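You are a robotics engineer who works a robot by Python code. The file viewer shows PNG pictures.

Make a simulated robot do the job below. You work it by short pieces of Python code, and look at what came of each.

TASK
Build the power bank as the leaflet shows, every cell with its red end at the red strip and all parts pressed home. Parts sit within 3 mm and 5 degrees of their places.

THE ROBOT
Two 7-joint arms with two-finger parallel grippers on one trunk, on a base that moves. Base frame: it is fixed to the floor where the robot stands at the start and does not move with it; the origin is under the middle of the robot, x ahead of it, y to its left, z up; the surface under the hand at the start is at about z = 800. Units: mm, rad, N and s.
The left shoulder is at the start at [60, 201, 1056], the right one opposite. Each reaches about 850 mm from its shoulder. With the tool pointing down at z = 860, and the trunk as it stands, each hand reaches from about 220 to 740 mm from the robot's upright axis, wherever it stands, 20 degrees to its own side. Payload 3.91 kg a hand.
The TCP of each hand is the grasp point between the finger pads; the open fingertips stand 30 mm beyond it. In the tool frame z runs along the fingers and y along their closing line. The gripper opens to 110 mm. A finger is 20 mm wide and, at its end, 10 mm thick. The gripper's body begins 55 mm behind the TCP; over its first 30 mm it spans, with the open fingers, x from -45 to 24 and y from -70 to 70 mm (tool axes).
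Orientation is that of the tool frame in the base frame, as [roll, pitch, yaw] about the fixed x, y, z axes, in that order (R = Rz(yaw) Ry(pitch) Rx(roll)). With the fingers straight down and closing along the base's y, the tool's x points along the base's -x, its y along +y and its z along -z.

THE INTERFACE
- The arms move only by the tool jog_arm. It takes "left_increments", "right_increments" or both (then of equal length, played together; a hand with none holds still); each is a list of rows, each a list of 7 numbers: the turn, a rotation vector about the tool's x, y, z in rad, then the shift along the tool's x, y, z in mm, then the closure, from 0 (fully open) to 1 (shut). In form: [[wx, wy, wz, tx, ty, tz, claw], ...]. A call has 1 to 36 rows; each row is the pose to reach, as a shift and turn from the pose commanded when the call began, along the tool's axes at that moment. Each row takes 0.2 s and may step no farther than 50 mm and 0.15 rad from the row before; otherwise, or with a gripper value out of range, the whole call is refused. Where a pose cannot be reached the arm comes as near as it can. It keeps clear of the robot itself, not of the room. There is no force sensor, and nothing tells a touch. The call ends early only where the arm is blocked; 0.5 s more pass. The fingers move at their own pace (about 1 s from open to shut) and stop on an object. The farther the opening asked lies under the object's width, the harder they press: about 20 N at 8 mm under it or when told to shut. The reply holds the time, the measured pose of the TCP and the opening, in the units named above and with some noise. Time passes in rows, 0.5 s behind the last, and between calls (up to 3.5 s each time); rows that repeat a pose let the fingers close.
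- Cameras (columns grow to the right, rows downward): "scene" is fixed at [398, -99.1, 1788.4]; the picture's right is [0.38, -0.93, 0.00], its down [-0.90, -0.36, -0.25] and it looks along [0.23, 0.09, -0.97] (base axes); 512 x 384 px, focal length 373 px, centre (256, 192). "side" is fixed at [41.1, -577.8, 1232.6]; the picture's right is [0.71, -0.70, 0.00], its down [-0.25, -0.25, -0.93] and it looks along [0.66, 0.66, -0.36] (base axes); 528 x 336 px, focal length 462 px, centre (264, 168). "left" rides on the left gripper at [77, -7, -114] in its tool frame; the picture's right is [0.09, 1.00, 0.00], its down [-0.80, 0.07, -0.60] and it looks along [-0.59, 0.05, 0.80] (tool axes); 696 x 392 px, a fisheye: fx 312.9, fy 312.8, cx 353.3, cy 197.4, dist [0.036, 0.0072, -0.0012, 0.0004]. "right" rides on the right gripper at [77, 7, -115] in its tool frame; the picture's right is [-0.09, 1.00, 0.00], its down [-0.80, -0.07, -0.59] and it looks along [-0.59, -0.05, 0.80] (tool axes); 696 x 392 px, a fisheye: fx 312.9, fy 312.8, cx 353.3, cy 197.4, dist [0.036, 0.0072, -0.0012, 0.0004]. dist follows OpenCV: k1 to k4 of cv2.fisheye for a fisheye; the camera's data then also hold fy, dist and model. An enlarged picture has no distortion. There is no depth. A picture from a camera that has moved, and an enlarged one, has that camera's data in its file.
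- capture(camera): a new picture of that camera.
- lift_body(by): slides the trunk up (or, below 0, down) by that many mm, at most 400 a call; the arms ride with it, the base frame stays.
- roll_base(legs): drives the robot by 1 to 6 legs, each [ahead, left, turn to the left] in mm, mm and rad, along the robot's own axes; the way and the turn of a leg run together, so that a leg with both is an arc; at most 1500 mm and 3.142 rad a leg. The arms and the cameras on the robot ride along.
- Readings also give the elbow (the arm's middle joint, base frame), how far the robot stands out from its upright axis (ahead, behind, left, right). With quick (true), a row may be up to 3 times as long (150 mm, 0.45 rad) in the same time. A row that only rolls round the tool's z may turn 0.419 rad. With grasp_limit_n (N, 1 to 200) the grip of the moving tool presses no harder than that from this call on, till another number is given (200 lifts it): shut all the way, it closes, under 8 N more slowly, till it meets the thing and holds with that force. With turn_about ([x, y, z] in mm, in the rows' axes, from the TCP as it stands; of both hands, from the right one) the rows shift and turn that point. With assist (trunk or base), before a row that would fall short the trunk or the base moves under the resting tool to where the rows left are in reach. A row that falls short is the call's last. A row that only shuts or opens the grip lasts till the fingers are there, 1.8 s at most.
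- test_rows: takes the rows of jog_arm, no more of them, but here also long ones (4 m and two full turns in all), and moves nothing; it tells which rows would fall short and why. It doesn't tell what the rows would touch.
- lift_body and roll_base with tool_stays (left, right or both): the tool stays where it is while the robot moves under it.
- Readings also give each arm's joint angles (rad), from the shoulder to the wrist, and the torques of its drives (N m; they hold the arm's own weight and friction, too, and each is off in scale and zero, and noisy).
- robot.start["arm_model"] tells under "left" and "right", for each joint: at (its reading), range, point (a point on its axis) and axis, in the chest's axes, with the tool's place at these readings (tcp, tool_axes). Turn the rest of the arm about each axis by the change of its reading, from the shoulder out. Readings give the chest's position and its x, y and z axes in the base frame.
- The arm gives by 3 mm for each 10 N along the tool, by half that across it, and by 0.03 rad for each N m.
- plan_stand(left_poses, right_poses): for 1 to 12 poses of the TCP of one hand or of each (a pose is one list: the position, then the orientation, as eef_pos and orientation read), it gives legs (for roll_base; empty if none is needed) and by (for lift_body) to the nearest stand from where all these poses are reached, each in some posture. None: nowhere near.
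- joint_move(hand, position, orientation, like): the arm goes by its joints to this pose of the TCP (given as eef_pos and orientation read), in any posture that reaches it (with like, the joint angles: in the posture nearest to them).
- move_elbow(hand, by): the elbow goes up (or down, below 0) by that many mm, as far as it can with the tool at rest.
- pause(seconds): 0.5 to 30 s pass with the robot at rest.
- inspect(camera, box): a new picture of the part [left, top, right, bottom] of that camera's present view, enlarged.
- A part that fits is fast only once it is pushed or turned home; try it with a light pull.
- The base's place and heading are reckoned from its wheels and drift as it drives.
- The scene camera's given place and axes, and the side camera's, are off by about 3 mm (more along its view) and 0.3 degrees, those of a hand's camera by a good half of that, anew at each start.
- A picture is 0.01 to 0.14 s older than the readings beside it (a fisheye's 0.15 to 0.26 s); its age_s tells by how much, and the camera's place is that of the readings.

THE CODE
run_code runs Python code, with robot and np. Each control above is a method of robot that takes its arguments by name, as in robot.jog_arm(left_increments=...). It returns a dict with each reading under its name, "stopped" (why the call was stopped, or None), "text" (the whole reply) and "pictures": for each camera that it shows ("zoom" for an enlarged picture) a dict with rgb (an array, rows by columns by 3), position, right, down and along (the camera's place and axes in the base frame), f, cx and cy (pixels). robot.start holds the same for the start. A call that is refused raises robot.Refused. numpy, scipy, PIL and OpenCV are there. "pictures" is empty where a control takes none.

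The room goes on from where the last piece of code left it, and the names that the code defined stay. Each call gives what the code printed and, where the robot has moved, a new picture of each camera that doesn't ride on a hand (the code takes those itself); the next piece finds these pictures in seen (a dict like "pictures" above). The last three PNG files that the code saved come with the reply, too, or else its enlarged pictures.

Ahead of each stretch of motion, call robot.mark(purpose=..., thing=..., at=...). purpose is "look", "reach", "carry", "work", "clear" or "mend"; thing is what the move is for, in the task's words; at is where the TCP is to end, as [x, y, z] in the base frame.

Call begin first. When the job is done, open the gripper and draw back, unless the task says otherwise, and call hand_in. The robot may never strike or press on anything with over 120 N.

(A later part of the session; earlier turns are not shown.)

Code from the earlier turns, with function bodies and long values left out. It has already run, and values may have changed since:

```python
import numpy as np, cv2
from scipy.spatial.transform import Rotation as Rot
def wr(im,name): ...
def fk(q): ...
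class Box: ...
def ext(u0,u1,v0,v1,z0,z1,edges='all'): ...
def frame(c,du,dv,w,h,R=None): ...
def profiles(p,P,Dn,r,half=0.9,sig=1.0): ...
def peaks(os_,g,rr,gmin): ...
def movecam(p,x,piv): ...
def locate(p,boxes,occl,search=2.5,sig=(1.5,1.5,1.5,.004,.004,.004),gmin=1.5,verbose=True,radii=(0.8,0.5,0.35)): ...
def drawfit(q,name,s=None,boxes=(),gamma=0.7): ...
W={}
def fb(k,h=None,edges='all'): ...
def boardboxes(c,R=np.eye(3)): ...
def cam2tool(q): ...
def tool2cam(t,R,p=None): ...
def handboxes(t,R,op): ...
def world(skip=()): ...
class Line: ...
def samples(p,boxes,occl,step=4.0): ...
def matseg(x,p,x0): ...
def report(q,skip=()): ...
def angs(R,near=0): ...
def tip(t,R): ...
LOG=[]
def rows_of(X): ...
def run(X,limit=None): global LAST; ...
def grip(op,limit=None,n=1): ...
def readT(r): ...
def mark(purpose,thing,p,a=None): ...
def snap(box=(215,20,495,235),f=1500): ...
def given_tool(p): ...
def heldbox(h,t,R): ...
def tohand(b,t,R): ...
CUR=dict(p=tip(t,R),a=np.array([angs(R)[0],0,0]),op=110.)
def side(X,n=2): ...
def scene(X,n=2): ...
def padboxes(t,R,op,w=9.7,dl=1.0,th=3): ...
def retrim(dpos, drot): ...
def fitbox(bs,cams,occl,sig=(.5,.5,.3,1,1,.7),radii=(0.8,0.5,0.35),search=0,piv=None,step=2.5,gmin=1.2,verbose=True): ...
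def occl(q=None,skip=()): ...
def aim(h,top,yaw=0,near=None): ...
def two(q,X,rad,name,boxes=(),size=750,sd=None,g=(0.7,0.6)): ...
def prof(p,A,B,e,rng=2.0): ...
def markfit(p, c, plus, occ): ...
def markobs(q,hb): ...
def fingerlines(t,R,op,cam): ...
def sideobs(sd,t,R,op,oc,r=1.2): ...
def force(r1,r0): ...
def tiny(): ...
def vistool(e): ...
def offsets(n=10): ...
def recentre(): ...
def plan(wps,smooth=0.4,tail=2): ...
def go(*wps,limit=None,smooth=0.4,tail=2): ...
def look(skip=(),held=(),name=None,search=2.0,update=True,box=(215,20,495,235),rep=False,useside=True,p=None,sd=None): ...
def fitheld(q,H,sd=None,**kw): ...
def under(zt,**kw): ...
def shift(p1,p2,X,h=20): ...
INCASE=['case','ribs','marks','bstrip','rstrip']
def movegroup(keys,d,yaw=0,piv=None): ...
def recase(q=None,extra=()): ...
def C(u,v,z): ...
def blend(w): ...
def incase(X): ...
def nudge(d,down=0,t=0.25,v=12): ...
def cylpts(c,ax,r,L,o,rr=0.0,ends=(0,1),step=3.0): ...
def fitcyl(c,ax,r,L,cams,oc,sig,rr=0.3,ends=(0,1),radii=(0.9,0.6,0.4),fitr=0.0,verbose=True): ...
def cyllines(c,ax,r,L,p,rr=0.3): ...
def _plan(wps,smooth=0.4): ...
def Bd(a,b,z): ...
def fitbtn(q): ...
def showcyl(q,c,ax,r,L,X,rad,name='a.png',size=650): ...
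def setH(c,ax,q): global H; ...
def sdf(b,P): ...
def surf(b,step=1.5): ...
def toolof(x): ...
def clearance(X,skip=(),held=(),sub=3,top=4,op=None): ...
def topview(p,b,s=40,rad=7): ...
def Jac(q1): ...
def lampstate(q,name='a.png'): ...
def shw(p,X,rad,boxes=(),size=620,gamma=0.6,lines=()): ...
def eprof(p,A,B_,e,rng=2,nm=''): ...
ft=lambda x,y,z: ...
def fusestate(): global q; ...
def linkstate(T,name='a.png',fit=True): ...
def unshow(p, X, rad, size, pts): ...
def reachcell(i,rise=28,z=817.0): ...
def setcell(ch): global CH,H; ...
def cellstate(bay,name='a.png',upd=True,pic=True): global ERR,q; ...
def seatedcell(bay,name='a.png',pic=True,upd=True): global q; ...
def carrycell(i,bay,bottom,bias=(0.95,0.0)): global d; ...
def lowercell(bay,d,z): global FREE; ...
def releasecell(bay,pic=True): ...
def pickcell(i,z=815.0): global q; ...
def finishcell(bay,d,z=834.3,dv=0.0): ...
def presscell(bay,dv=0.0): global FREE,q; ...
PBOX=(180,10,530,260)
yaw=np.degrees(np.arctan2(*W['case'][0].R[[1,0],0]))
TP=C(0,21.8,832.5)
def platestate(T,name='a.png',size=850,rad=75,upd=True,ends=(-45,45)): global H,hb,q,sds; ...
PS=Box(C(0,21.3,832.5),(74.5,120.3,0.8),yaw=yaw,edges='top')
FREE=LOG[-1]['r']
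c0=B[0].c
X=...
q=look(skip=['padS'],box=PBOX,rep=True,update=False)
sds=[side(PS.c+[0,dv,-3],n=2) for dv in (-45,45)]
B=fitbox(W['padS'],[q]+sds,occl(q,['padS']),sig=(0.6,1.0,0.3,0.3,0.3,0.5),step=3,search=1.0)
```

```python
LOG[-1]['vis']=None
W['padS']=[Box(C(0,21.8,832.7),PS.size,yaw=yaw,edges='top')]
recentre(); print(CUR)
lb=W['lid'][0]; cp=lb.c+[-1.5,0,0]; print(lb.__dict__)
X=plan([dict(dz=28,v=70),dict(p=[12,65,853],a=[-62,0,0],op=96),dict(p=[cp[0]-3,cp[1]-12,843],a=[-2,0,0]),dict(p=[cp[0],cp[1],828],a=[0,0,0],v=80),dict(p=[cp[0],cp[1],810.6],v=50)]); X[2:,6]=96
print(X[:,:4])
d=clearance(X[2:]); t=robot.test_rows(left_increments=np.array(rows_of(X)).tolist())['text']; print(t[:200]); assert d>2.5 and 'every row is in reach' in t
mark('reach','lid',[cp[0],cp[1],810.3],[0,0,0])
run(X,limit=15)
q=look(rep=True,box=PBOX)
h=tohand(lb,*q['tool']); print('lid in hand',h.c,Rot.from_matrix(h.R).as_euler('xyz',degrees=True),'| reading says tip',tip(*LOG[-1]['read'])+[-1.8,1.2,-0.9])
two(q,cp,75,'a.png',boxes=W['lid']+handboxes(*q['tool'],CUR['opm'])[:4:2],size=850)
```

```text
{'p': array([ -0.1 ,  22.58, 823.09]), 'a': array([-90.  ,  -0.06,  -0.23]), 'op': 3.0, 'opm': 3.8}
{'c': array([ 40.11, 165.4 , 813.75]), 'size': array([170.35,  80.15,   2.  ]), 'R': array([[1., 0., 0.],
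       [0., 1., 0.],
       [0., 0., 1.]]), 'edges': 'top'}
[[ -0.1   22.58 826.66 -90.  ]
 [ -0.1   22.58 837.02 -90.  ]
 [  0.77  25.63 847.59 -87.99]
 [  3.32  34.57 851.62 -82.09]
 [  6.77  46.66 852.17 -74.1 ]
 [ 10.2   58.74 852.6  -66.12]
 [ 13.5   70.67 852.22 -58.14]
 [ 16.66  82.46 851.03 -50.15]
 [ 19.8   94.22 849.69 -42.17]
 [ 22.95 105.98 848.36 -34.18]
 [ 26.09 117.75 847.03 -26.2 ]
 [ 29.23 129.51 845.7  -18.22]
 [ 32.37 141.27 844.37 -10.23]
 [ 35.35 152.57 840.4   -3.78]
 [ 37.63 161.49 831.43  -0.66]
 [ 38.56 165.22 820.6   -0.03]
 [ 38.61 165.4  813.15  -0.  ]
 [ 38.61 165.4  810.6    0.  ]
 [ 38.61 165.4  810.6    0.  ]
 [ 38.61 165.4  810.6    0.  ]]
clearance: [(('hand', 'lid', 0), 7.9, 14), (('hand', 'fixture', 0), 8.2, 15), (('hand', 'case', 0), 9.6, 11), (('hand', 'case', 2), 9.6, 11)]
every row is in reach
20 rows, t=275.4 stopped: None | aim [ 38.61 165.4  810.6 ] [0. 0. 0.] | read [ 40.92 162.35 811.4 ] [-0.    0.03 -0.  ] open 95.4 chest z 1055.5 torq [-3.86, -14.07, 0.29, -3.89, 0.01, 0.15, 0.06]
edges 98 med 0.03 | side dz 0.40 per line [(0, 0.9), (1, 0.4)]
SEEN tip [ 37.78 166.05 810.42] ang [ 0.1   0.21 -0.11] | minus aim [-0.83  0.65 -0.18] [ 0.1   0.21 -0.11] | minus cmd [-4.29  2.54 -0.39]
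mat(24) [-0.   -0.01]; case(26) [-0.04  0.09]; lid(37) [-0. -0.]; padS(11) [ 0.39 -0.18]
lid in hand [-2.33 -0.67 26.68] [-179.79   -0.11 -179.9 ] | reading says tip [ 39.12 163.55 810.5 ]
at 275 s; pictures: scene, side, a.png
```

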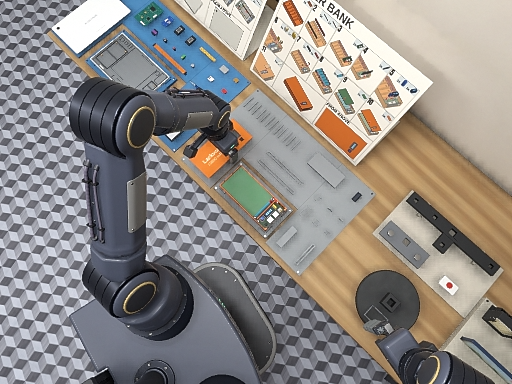

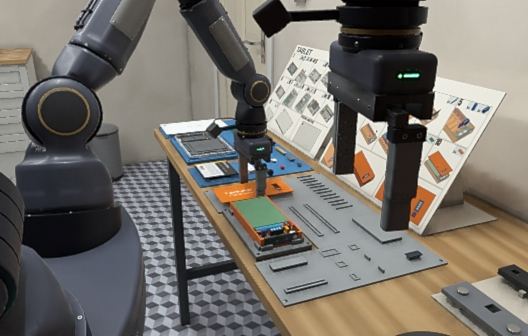

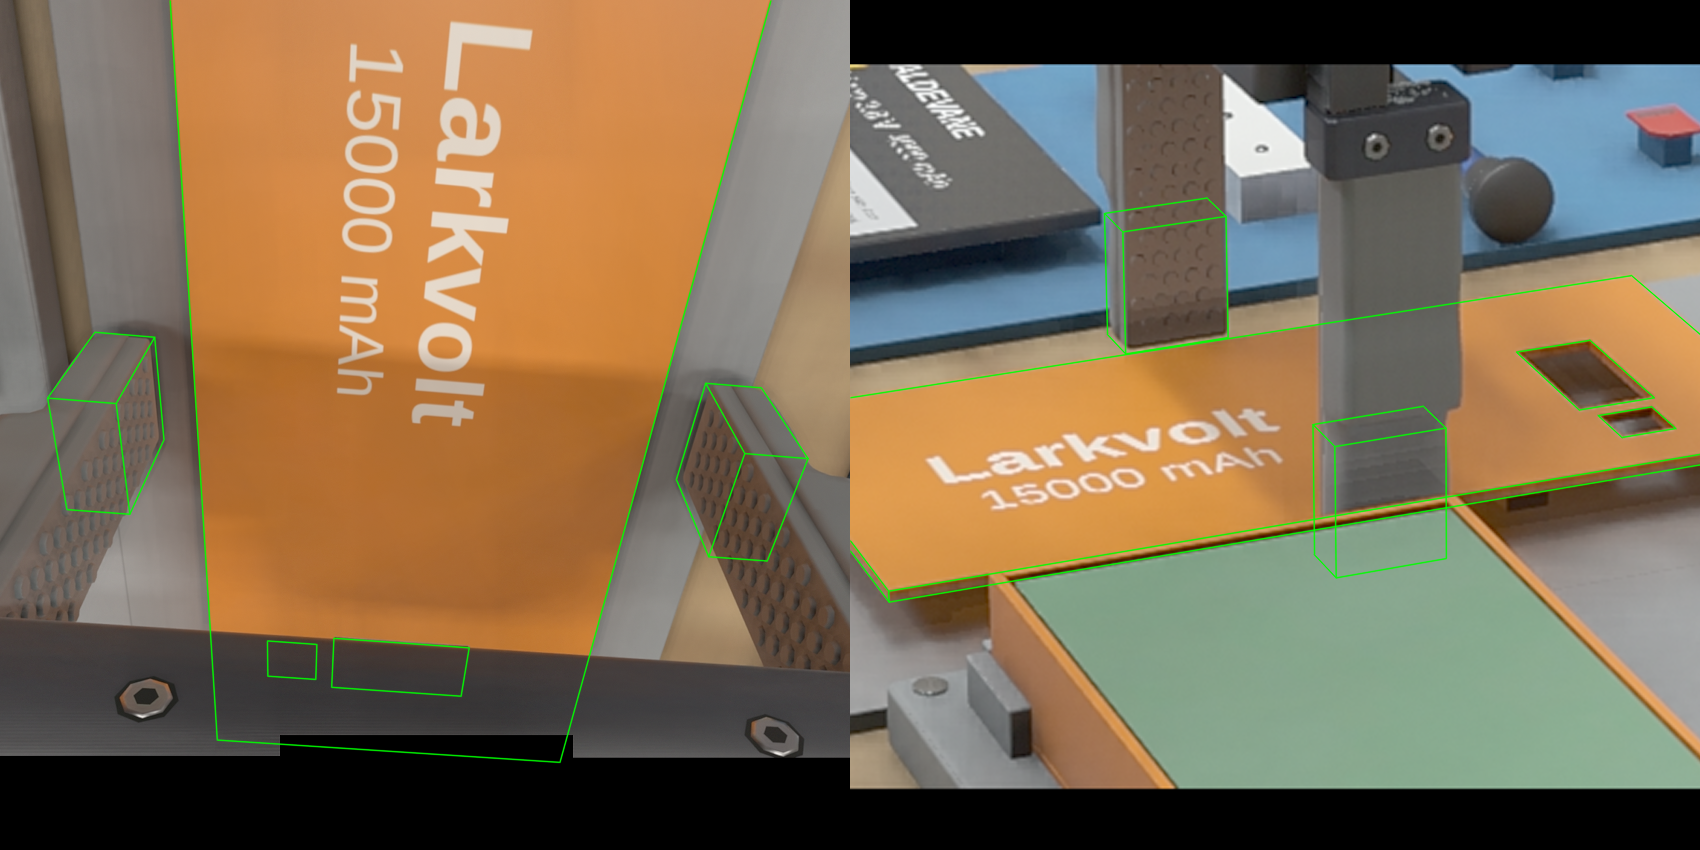

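```python
x=np.r_[CUR['p']+[0,-0.2,-0.55],CUR['a'],CUR['op']]
run(np.array([x,np.r_[x[:6],0]]),limit=16)
LBOX=(170,0,540,260)
q=look(rep=True,skip=['lid'],box=LBOX,update=False)
sds=[side(lb.c+[du,0,0],n=2) for du in (-55,55)]
B=fitbox(W['lid'],[q]+sds,occl(q,['lid']),sig=(0.6,0.6,0.15,0.2,0.2,0.5),step=3)
HL=[tohand(b,*q['tool']) for b in B]; H=HL[0]; print('lid in hand',H.c,Rot.from_matrix(H.R).as_euler('xyz',degrees=True))
two(q,cp,90,'a.png',boxes=B,size=850)
```

```text
2 rows, t=276.7 stopped: None | aim [ 37.78 165.85 809.87] [ 0.1   0.21 -0.11] | read [ 41.28 162.13 811.6 ] [-0.   -0.26 -0.4 ] open 79.3 chest z 1055.5 torq [-3.28, -13.45, 0.19, -3.1, 0.01, 0.19, 0.0]
edges 76 med 0.03 | side dz -0.05 per line [(0, 0.95), (1, -0.25)]
SEEN tip [ 41.27 164.06 810.23] ang [ 0.05 -2.81 -0.42] | minus aim [ 3.48 -1.79  0.36] [-0.05 -3.02 -0.3 ] | minus cmd [-0.81  0.75 -0.03]
mat(24) [ 0.   -0.02]; case(37) [-0.04  0.03]; padS(15) [ 0.26 -0.03]
fit n [26, 49, 89] med 0.03 moved [-0.13  0.07  0.07  0.05 -0.04  0.11] -> top [ 39.98 165.47 813.82] rpy [ 0.05 -0.04  0.11]
lid in hand [ 1.26  1.58 26.48] [177.24  -0.38 179.96]
at 277 s; pictures: scene, side, a.png
```

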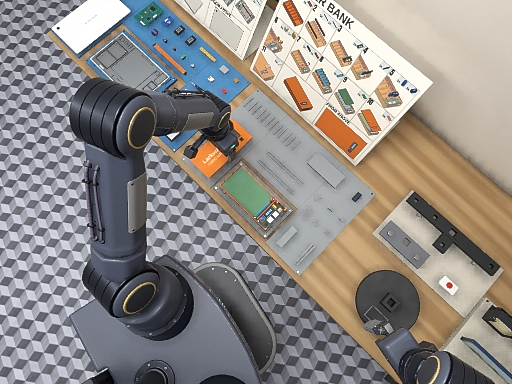

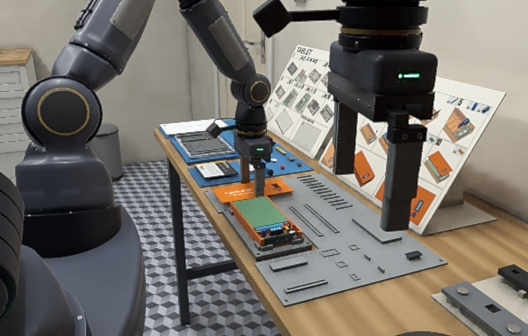

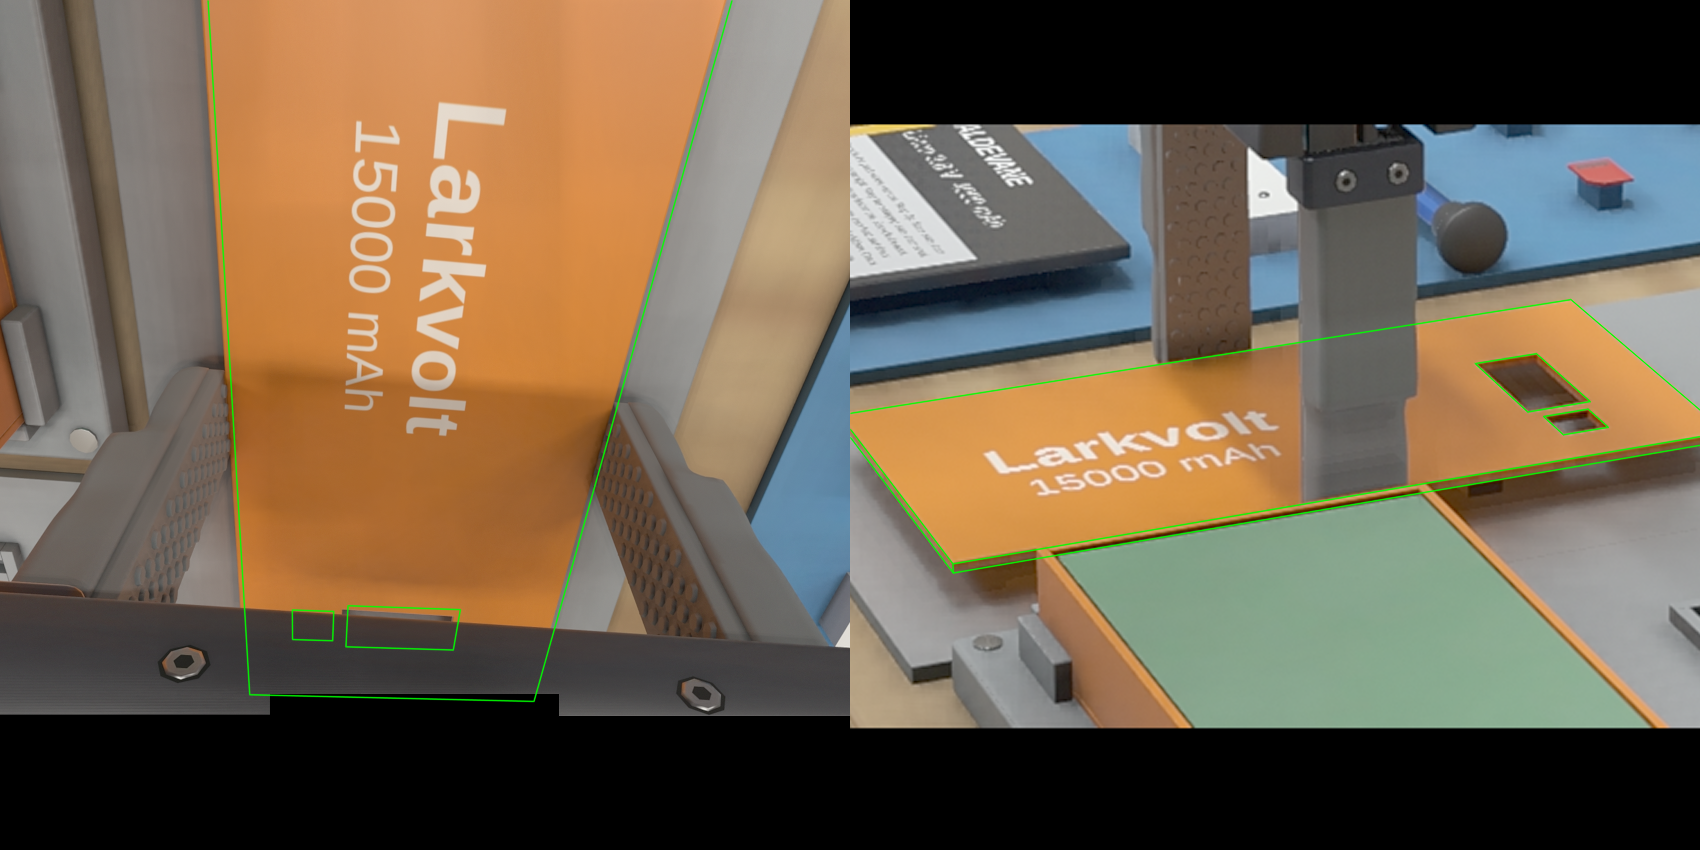

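```python
LOG[-1]['vis']=None
B=fitbox(W['lid'],sds,occl(None,['lid']),sig=(0.6,0.3,0.1,0.1,0.1,0.3),step=3)
W['lid']=B
q=look(rep=True,box=LBOX,update=False)
HL=[tohand(b,*q['tool']) for b in B]; H=HL[0]; print('lid in hand',H.c,Rot.from_matrix(H.R).as_euler('xyz',degrees=True))
two(q,cp,95,'a.png',boxes=B,size=850)
```

```text
fit n [56, 96] med 0.04 moved [-0.17  0.06  0.11  0.04 -0.04  0.04] -> top [ 39.94 165.46 813.86] rpy [ 0.04 -0.04  0.04]
edges 113 med 0.04
SEEN tip [ 38.79 165.34 810.81] ang [ 0.04 -0.41 -0.47] | minus aim [ 1.01 -0.51  0.94] [-0.06 -0.62 -0.36] | minus cmd [-3.29  2.03  0.55]
mat(26) [-0. -0.]; case(37) [0.07 0.09]; lid(35) [-0.02 -0.02]; padS(15) [-0.   -0.13]
lid in hand [-1.18  0.14 26.96] [ 179.64   -0.43 -179.99]
at 277 s; pictures: a.png
```

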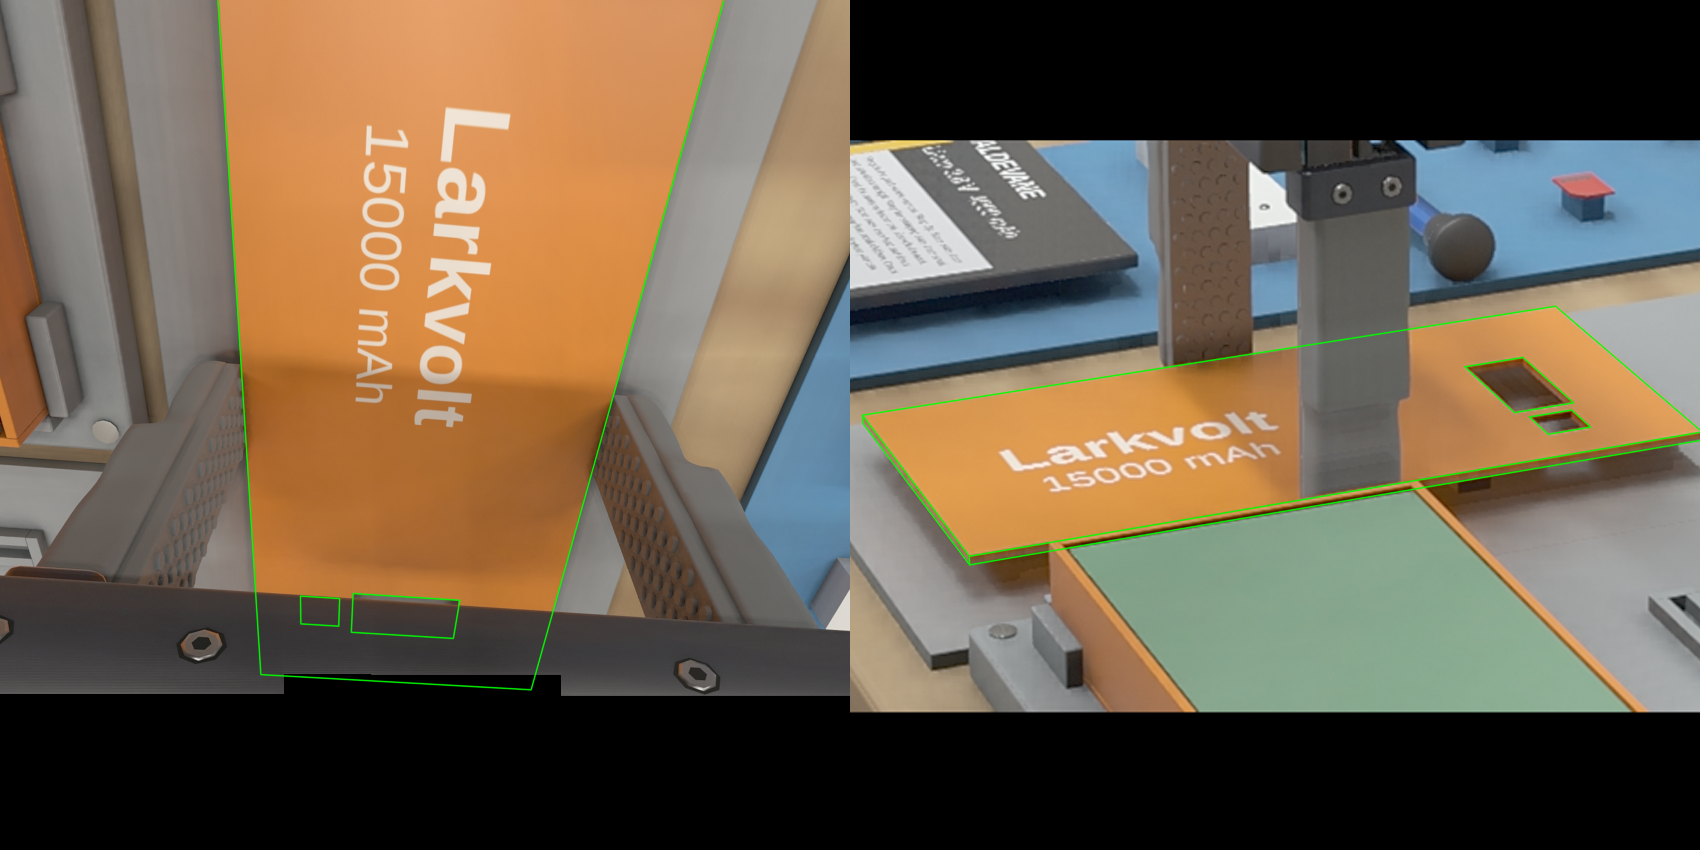

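```python
q0=q
del W['lid']
recase(); recentre()
yaw=np.degrees(np.arctan2(*W['case'][0].R[[1,0],0]))
TLD=C(0,0,835.35)
mark('carry','lid',[TLD[0],TLD[1]+1.2,833.7],[-90,0,0])
go(dict(dz=14,v=40),smooth=0.3,tail=2)
p1=snap(box=LBOX)
# compare the lid in the hand camera before and after the lift (same camera pose assumed)
p1=dict(p1); 
for k in ('position','right','down','along'): p1[k]=q0[k]
B1=fitbox(B[:1],[p1],[],sig=(0.02,0.3,1.0,1,1,0.3),step=3)
B0=fitbox(B[:1],[q0],[],sig=(0.02,0.3,1.0,1,1,0.3),step=3)
a=shw(q0,cp,95,B,size=800); b=shw(p1,cp,95,B,size=800); wr(np.hstack([a,b]),'a.png')
```

```text
case at [-0.2   0.19] yaw 0.00 moved [0.19 0.04]
6 rows, t=278.0 stopped: None | aim [ 38.79 165.24 824.28] [ 0.05  0.06 -0.42] | read [ 41.2  162.92 826.7 ] [ 0.05 -0.32 -0.23] open 79.3 chest z 1055.5 torq [-3.39, -13.28, 0.47, -4.6, 0.09, -0.01, -0.01]
fit n [66] med 0.01 moved [-0.   -0.06 -0.05  0.23  0.06  0.  ] -> top [ 39.94 165.4  813.81] rpy [0.27 0.02 0.04]
fit n [66] med 0.01 moved [-0.   -0.06 -0.04  0.21  0.06  0.  ] -> top [ 39.94 165.4  813.82] rpy [0.25 0.02 0.04]
at 278 s; pictures: scene, side, a.png
```

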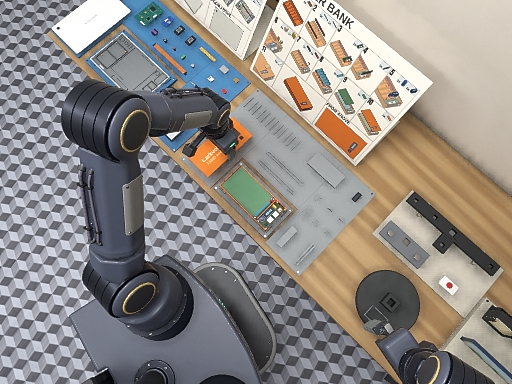

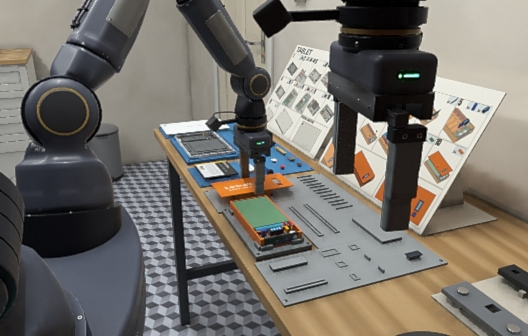

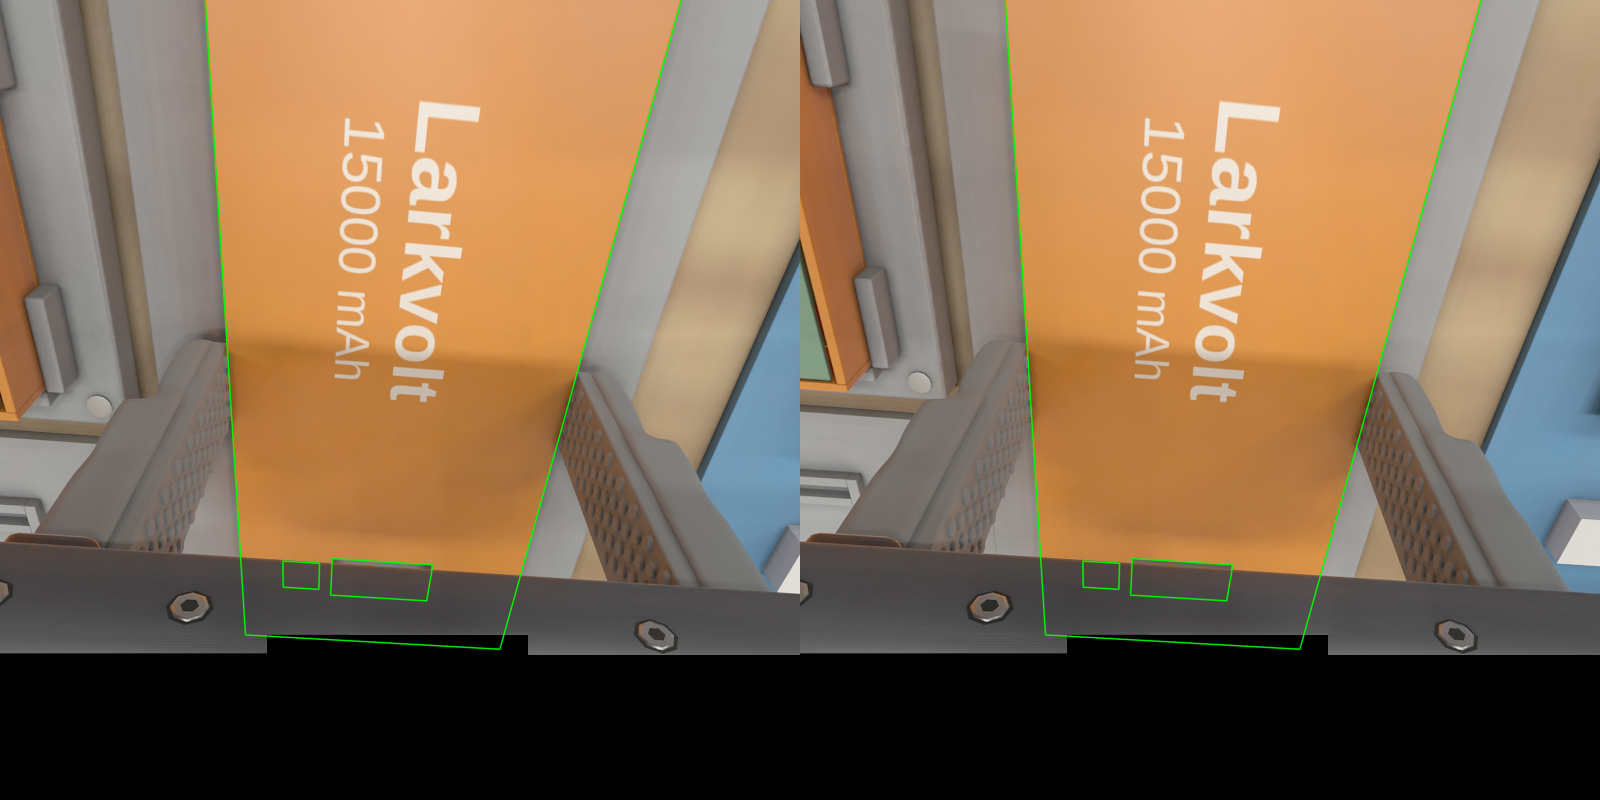

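```python
p,a=aim(H,[TLD[0],TLD[1],841.8],yaw-90,near=-90); print(p,a,CUR)
X=plan([dict(dz=22,v=80),dict(p=[30,125,851],a=[-22,0,0]),dict(p=[p[0]+2,p[1]+8,851],a=a),dict(p=[p[0],p[1],p[2]+6],v=60),dict(p=p,v=35)])
print(X[:,:4])
d=clearance(X,held=[H],op=80); t=robot.test_rows(left_increments=np.array(rows_of(X)).tolist())['text']; print(t[:200]); assert d>2.5 and 'every row is in reach' in t
run(X); assert CUR['opm']>77
def lidstate(name='a.png',upd=True):
    global q,HL,H,LB_,sds
    q=look(held=[H],box=LBOX,rep=True)
    hs=[heldbox(h,*q['tool']) for h in HL]
    sds=[side(hs[0].c+[0,dv,-3],n=3) for dv in (-58,50)]
    scs=[scene(hs[0].c+[0,-60,0],n=2)]
    LB_=fitbox(hs,[q]+sds+scs,occl(q),sig=(0.4,0.8,0.5,0.5,0.5,0.3),step=3)
    if upd: HL=[tohand(b,*q['tool']) for b in LB_]; H=HL[0]
    print('top minus target',LB_[0].c-TLD,'rpy',Rot.from_matrix(LB_[0].R).as_euler('xyz',degrees=True),'case yaw %.2f'%yaw,'H',H.c)
    print('button hole minus button',(LB_[2].c-W['btn'][0].c),'window hole minus display',LB_[1].c-W['disp'][0].c)
    ims=[shw(p_,LB_[1].c+[-8,0,0],45,LB_,size=800) for p_ in (sds[0],scs[0])]
    m=min(len(i) for i in ims); wr(np.hstack([i[:m] for i in ims]),name)
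lidstate()
```

```text
[ -0.32   1.34 838.75] [-89.99  -0.36  -0.43] {'p': array([ 38.79, 165.24, 824.28]), 'a': array([ 0.05,  0.06, -0.42]), 'op': 0.0, 'opm': 79.3}
[[ 38.79 165.24 828.2    0.05]
 [ 38.54 164.07 838.42  -0.59]
 [ 36.92 156.68 846.48  -4.64]
 [ 34.03 143.44 848.84 -11.9 ]
 [ 30.96 129.58 850.28 -19.55]
 [ 27.83 116.17 850.95 -27.21]
 [ 24.64 103.11 851.   -34.87]
 [ 21.45  90.09 851.   -42.52]
 [ 18.26  77.06 851.   -50.18]
 [ 15.07  64.04 851.   -57.84]
 [ 11.89  51.01 851.   -65.5 ]
 [  8.7   37.99 851.   -73.15]
 [  5.51  24.96 851.   -80.81]
 [  2.48  12.63 849.85 -87.2 ]
 [  0.38   4.14 845.42 -89.9 ]
 [ -0.31   1.38 840.46 -89.99]
 [ -0.32   1.34 838.75 -89.99]
 [ -0.32   1.34 838.75 -89.99]
 [ -0.32   1.34 838.75 -89.99]]
clearance: [(('held', 'btn', 0), 3.4, 17), (('hand', 'case', 1), 5.1, 17), (('hand', 'case', 0), 5.6, 17), (('hand', 'padS', 0), 6.4, 17)]
every row is in reach
19 rows, t=281.9 stopped: None | aim [ -0.32   1.34 838.75] [-89.99  -0.36  -0.43] | read [  2.47  -1.14 839.2 ] [-90.01  -0.21  -0.06] open 79.3 chest z 1055.5 torq [-3.25, -12.48, 1.43, -3.82, 0.07, 0.06, 0.0]
edges 123 med 0.04 | side dz 0.55 per line [(0, 0.75), (2, 0.7), (3, 0.25)]
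SEEN tip [  0.29   0.19 838.  ] ang [-89.96  -0.25  -0.14] | minus aim [ 0.6  -1.15 -0.75] [0.04 0.12 0.29] | minus cmd [-2.27  0.76 -0.24]
case(4) [ 0. -0.]; stands(119) [-0.   -0.01]
fit n [46, 97, 75, 84] med 0.04 moved [-0.2   0.42  0.15 -0.11 -0.13 -0.1 ] -> top [  0.21  -0.56 841.2 ] rpy [  0.01   0.17 -90.06]
top minus target [ 0.41 -0.74  5.85] rpy [  0.01   0.17 -90.06] case yaw 0.00 H [-0.76 -0.06 26.81]
button hole minus button [ 0.32 -0.49  4.62] window hole minus display [ 0.3  -0.73  7.83]
at 282 s; pictures: scene, side, a.png
```

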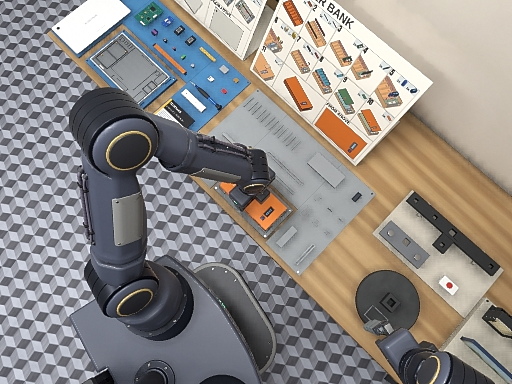

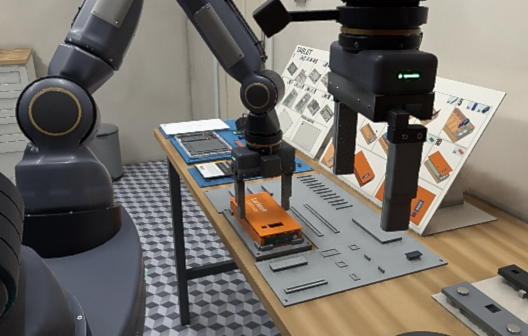

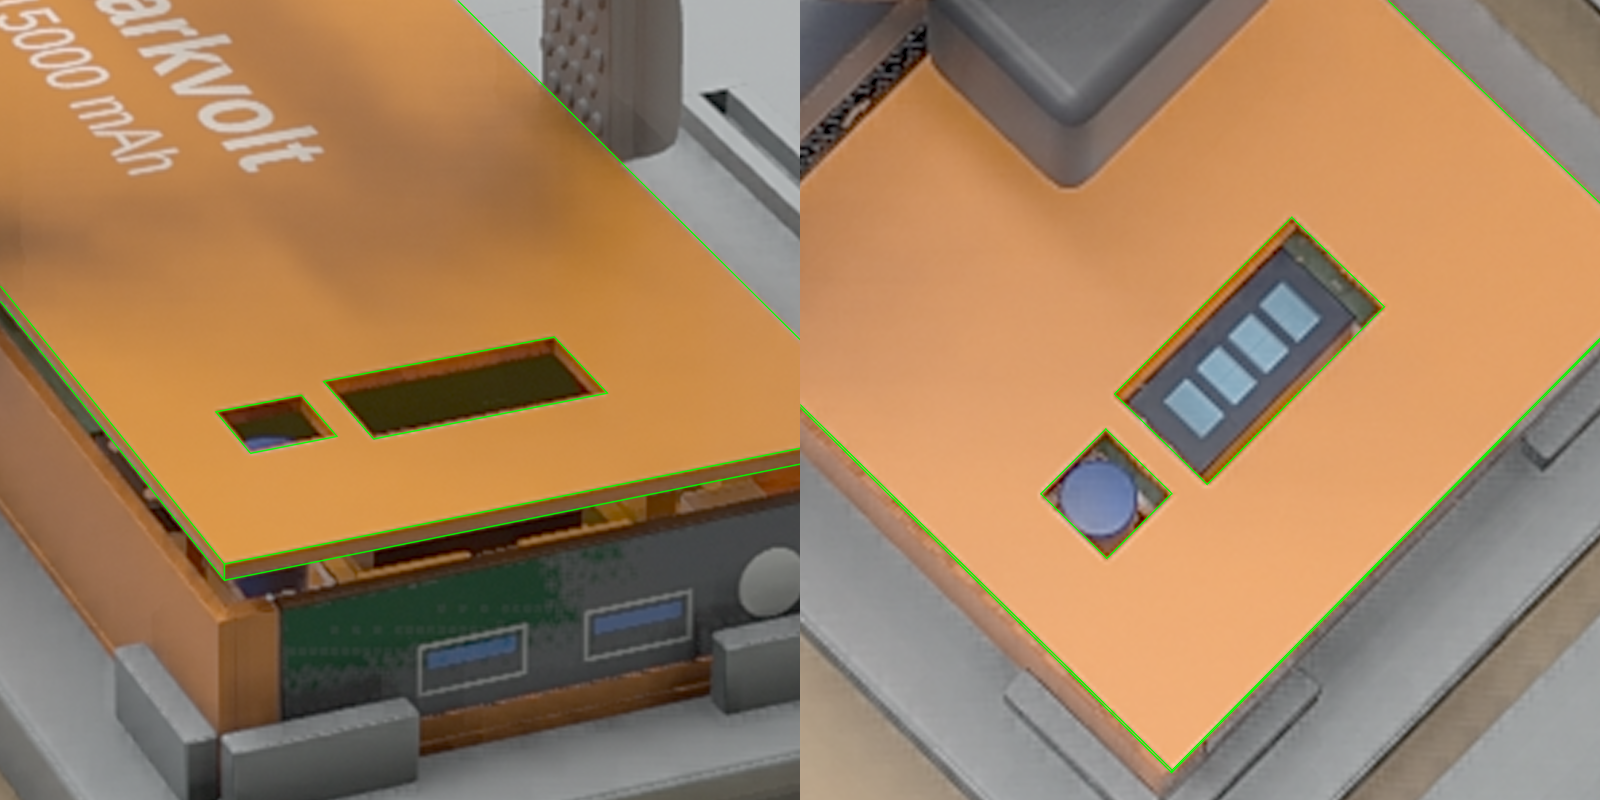

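```python
FREE=LOG[-1]['r']
go(dict(p=CUR['p']+[0.0,0.3,-2.4],t=0.35),smooth=0.2,tail=2)
lidstate(); print(force(LOG[-1]['r'],FREE))
```

```text
5 rows, t=283.0 stopped: None | aim [  0.29   0.49 835.6 ] [-89.96  -0.25  -0.14] | read [  0.58   0.02 834.8 ] [-90.01  -0.21  -0.06] open 79.3 chest z 1055.5 torq [-3.66, -12.12, 1.44, -3.74, 0.1, 0.11, 0.0]
edges 117 med 0.04 | side dz 0.20 per line [(0, 0.4), (2, 0.2), (3, 0.0)]
SEEN tip [ -0.59   1.1  835.4 ] ang [-89.83  -0.16  -0.01] | minus aim [-0.87  0.6  -0.2 ] [0.12 0.09 0.13] | minus cmd [-3.14  1.37 -0.44]
stands(117) [-0.   -0.01]
fit n [49, 97, 73, 84] med 0.03 moved [ 0.04 -0.29 -0.25 -0.08 -0.06 -0.01] -> top [ -0.61   0.05 838.35] rpy [ -0.02   0.22 -89.95]
top minus target [-0.42 -0.14  3.  ] rpy [ -0.02   0.22 -89.95] case yaw 0.00 H [-1.05 -0.02 27.05]
button hole minus button [-0.4   0.07  1.74] window hole minus display [-0.42 -0.13  4.93]
[-0.08  0.68  0.69]
at 283 s; pictures: scene, side, a.png
```

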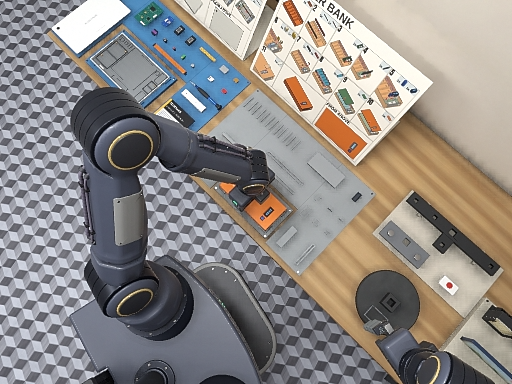

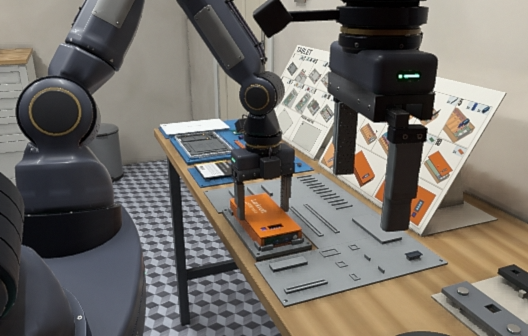

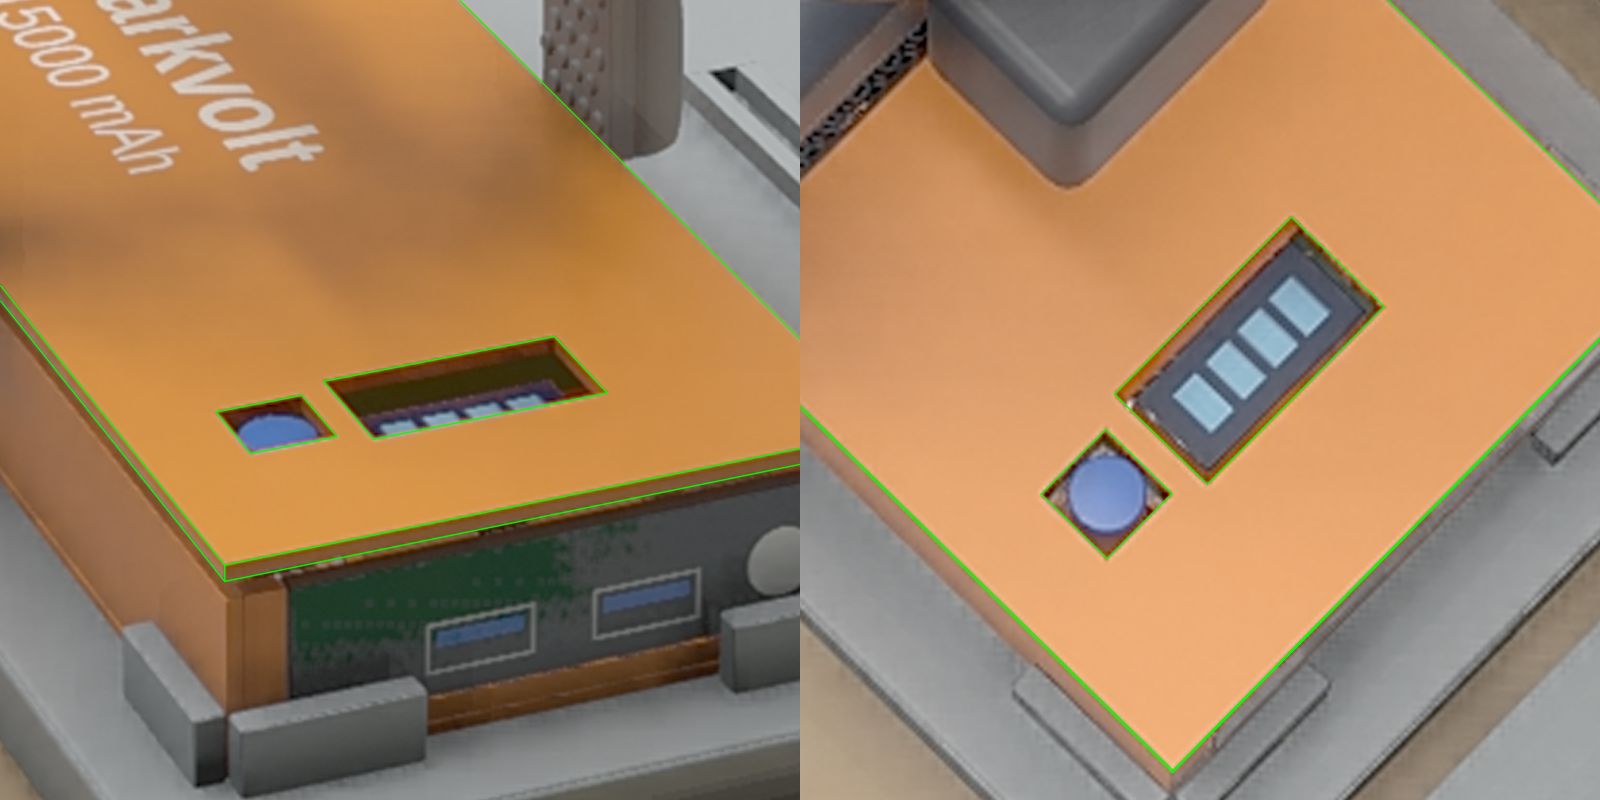

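```python
go(dict(p=CUR['p']+[0.2,0.05,-1.9],t=0.35),smooth=0.2,tail=2)
lidstate(); print(force(LOG[-1]['r'],FREE))
```

```text
5 rows, t=284.1 stopped: None | aim [ -0.39   1.15 833.5 ] [-89.83  -0.16  -0.01] | read [  1.17   0.16 834.1 ] [-90.01  -0.21  -0.06] open 79.3 chest z 1055.5 torq [-3.35, -12.49, 1.44, -3.53, -0.05, 0.0, 0.0]
edges 113 med 0.05 | side dz 0.25 per line [(0, 0.4), (2, 0.35), (3, 0.25)]
SEEN tip [ -1.09   0.45 833.9 ] ang [-89.83  -0.18  -0.02] | minus aim [-0.7 -0.7  0.4] [ 0.   -0.03 -0.01] | minus cmd [-3.84  0.68 -0.04]
stands(113) [-0.   -0.01]
fit n [48, 97, 73, 84] med 0.03 moved [ 0.05  0.25 -0.06  0.04  0.05  0.04] -> top [ -1.07  -0.35 836.79] rpy [ -0.04   0.25 -89.91]
top minus target [-0.88 -0.54  1.44] rpy [ -0.04   0.25 -89.91] case yaw 0.00 H [-0.81  0.02 27.11]
button hole minus button [-0.82 -0.34  0.16] window hole minus display [-0.84 -0.53  3.34]
[ 0.44  0.21 -0.28]
at 284 s; pictures: scene, side, a.png
```

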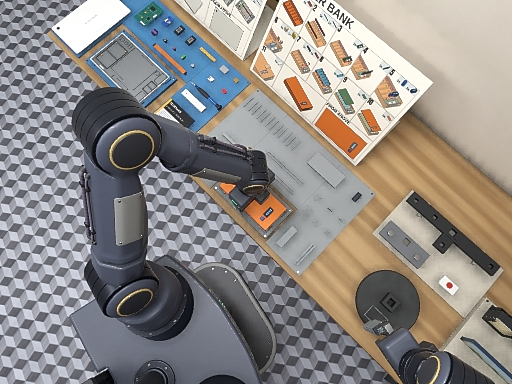

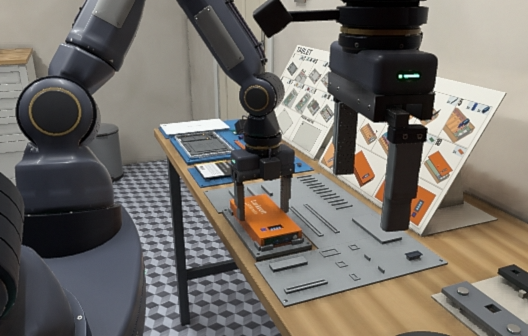

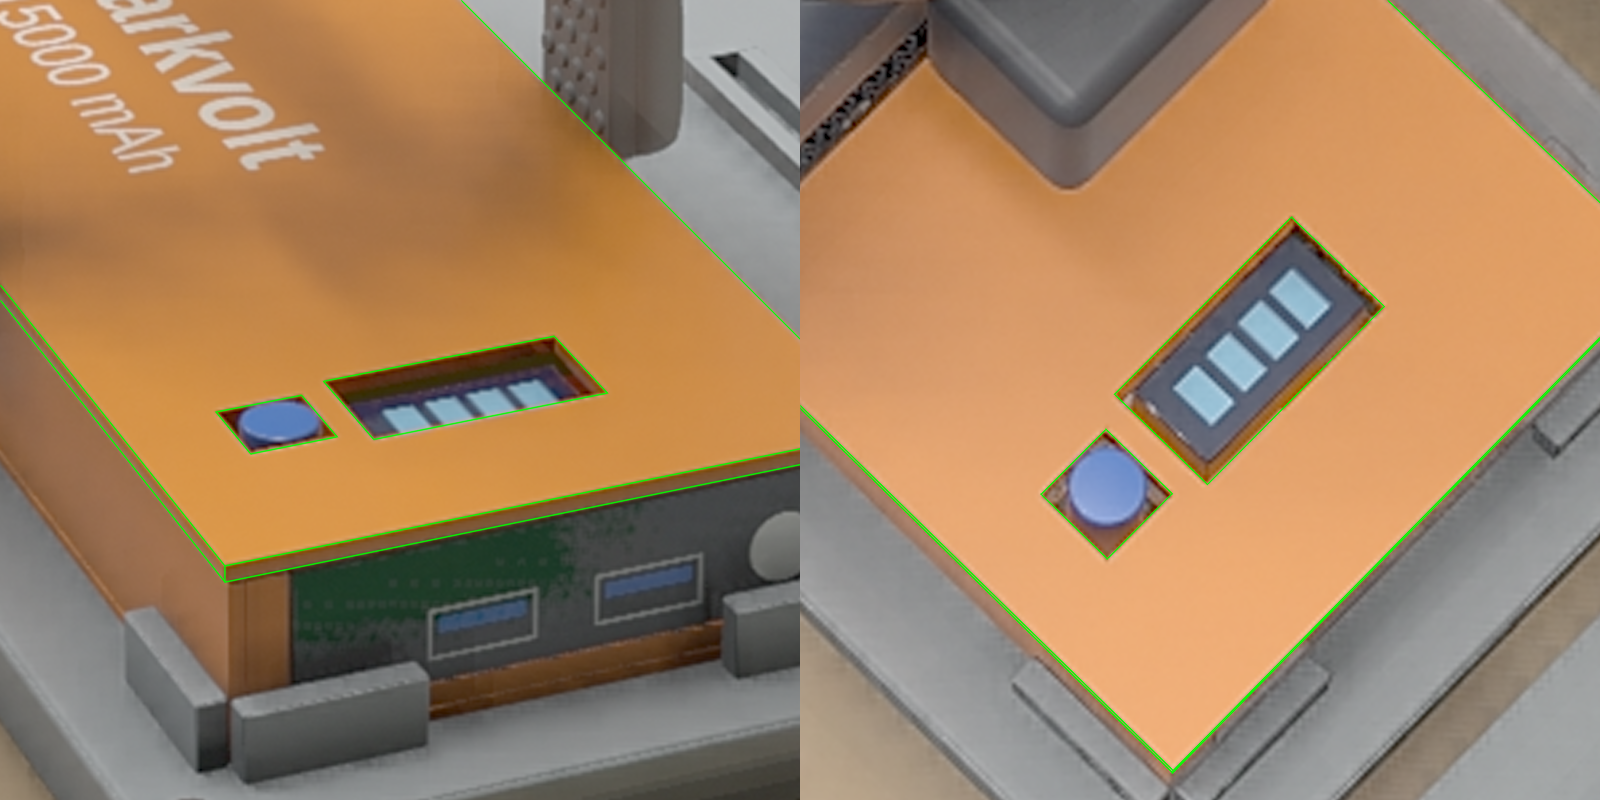

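```python
go(dict(p=CUR['p']+[0.35,0.2,0.0],t=0.2),smooth=0.2,tail=2)
lidstate(); print(force(LOG[-1]['r'],FREE))
```

```text
3 rows, t=284.8 stopped: None | aim [ -0.74   0.65 833.9 ] [-89.83  -0.18  -0.02] | read [  2.98  -0.28 834.2 ] [-90.01  -0.21  -0.06] open 79.3 chest z 1055.5 torq [-3.06, -11.71, 1.92, -4.55, 0.06, 0.0, -0.03]
edges 113 med 0.04 | side dz 0.55 per line [(0, 0.6), (2, 0.5), (3, 0.6)]
SEEN tip [ -0.83   0.99 833.69] ang [-89.79  -0.18   0.07] | minus aim [-0.09  0.34 -0.21] [0.04 0.   0.09] | minus cmd [-3.94  1.02 -0.26]
stands(113) [-0.   -0.01]
fit n [49, 97, 75, 84] med 0.04 moved [ 0.07 -0.07  0.26 -0.07  0.06  0.04] -> top [ -0.75   0.11 836.84] rpy [ -0.1    0.28 -89.84]
top minus target [-0.55 -0.07  1.49] rpy [ -0.1    0.28 -89.84] case yaw 0.00 H [-0.87  0.09 26.85]
button hole minus button [-0.42  0.09  0.21] window hole minus display [-0.44 -0.06  3.37]
[-2.11  0.56  3.17]
at 285 s; pictures: scene, side, a.png
```

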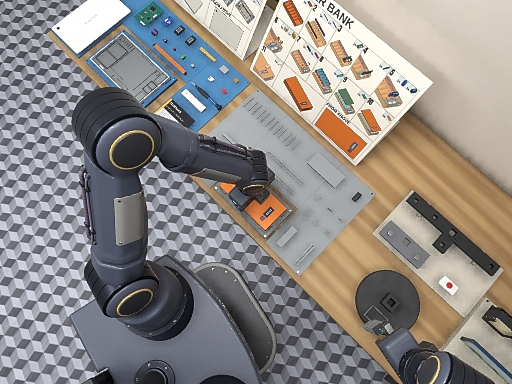

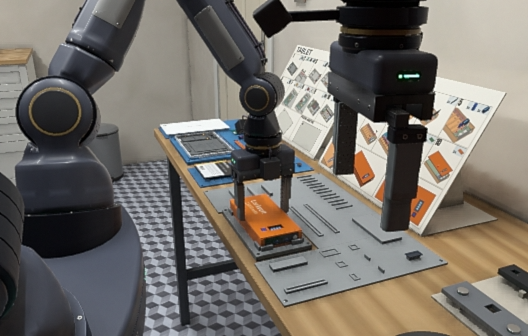

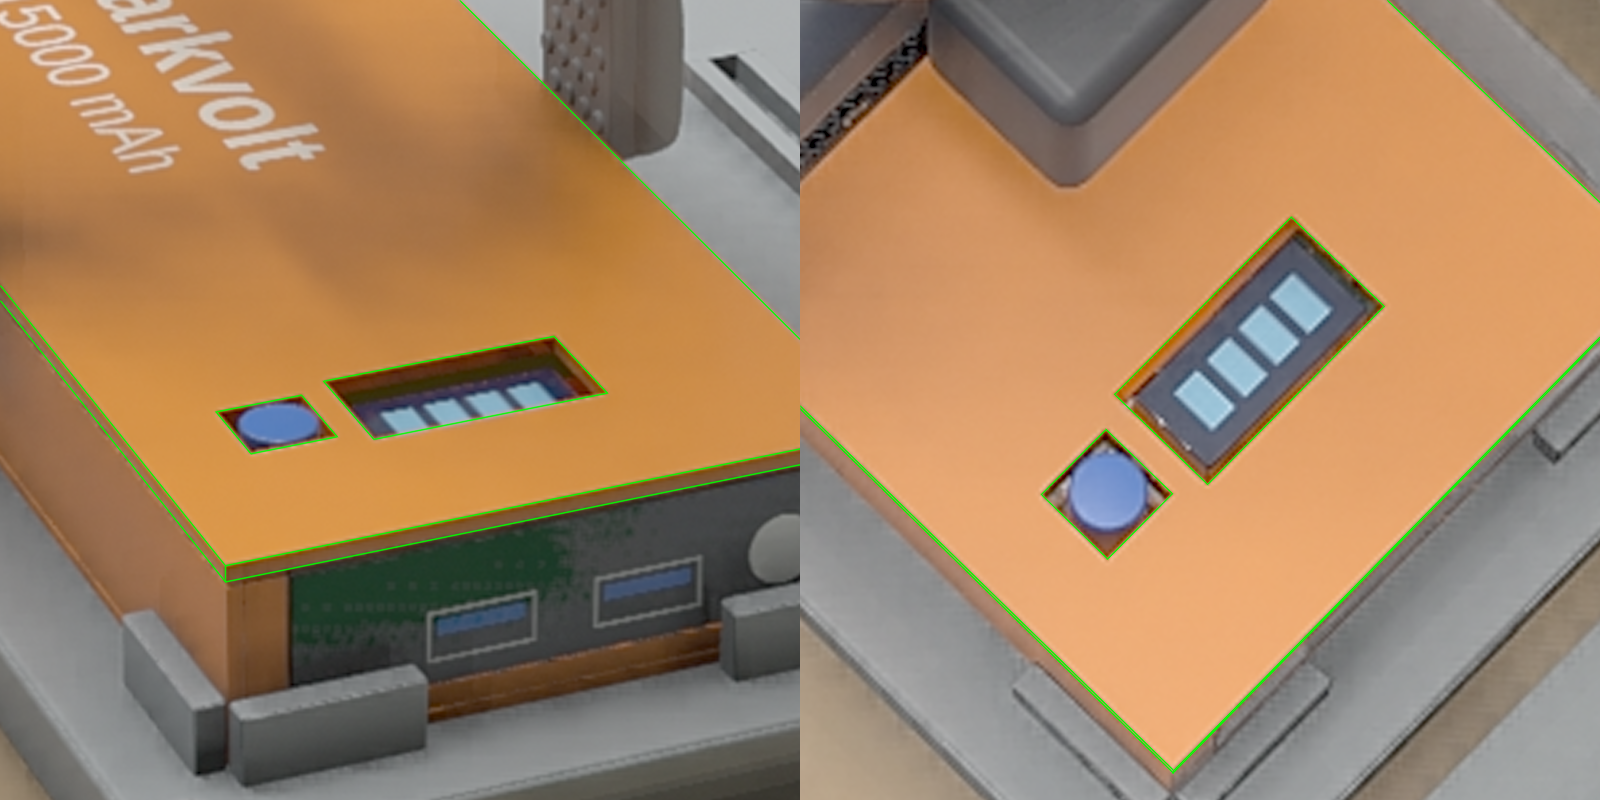

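```python
x0=np.r_[CUR['p'],CUR['a'],86.0]; x1=x0.copy(); x1[2]+=2.5; x2=x0.copy(); x2[2]+=5.0
run(np.array([x0,x1,x2,x2]))
d0=np.array([0,0,835.35-LB_[0].c[2]])
W['lidS']=[Box(b.c+d0,b.size,R=b.R,edges=b.edges) for b in LB_]
def lidseat(name='a.png'):
    global sds,scs
    sds=[side(TLD+[0,dv,-3],n=3) for dv in (-58,50)]; scs=[scene(TLD+[0,-60,0],n=2)]
    t,R=toolof(np.r_[max(CUR['p'][0],-1e9),CUR['p'][1],max(CUR['p'][2],835.3),CUR['a']])
    oc=occl(None,['lidS'])+[(b,0.5) for b in handboxes(t,R,CUR['opm'])]
    B=fitbox(W['lidS'],sds+scs,oc,sig=(0.6,0.6,0.4,0.3,0.3,0.4),step=3)
    ims=[shw(p_,B[1].c+[-8,0,0],45,B,size=800) for p_ in (sds[0],scs[0])]
    m=min(len(i) for i in ims); wr(np.hstack([i[:m] for i in ims]),name)
    print('lid in case',incase(B[0].c)); return B
print(occl(None,['lidS'])[0])
B=lidseat()
```

```text
4 rows, t=286.3 stopped: None | aim [ -0.83   0.99 838.69] [-89.79  -0.18   0.07] | read [  1.74  -0.72 841.  ] [-89.84  -0.21  -0.11] open 85.9 chest z 1055.5 torq [-3.96, -12.09, 1.38, -3.55, 0.07, 0.07, 0.07]
(<Line object at 0x7f84d415cc20>, 0)
fit n [101, 73, 86] med 0.03 moved [ 0.74 -0.69  0.17 -0.31 -0.11 -0.07] -> top [ -0.    -0.58 835.52] rpy [  0.01  -0.04 -89.91]
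lid in case [  0.19  -0.76 835.52]
at 286 s; pictures: scene, side, a.png
```

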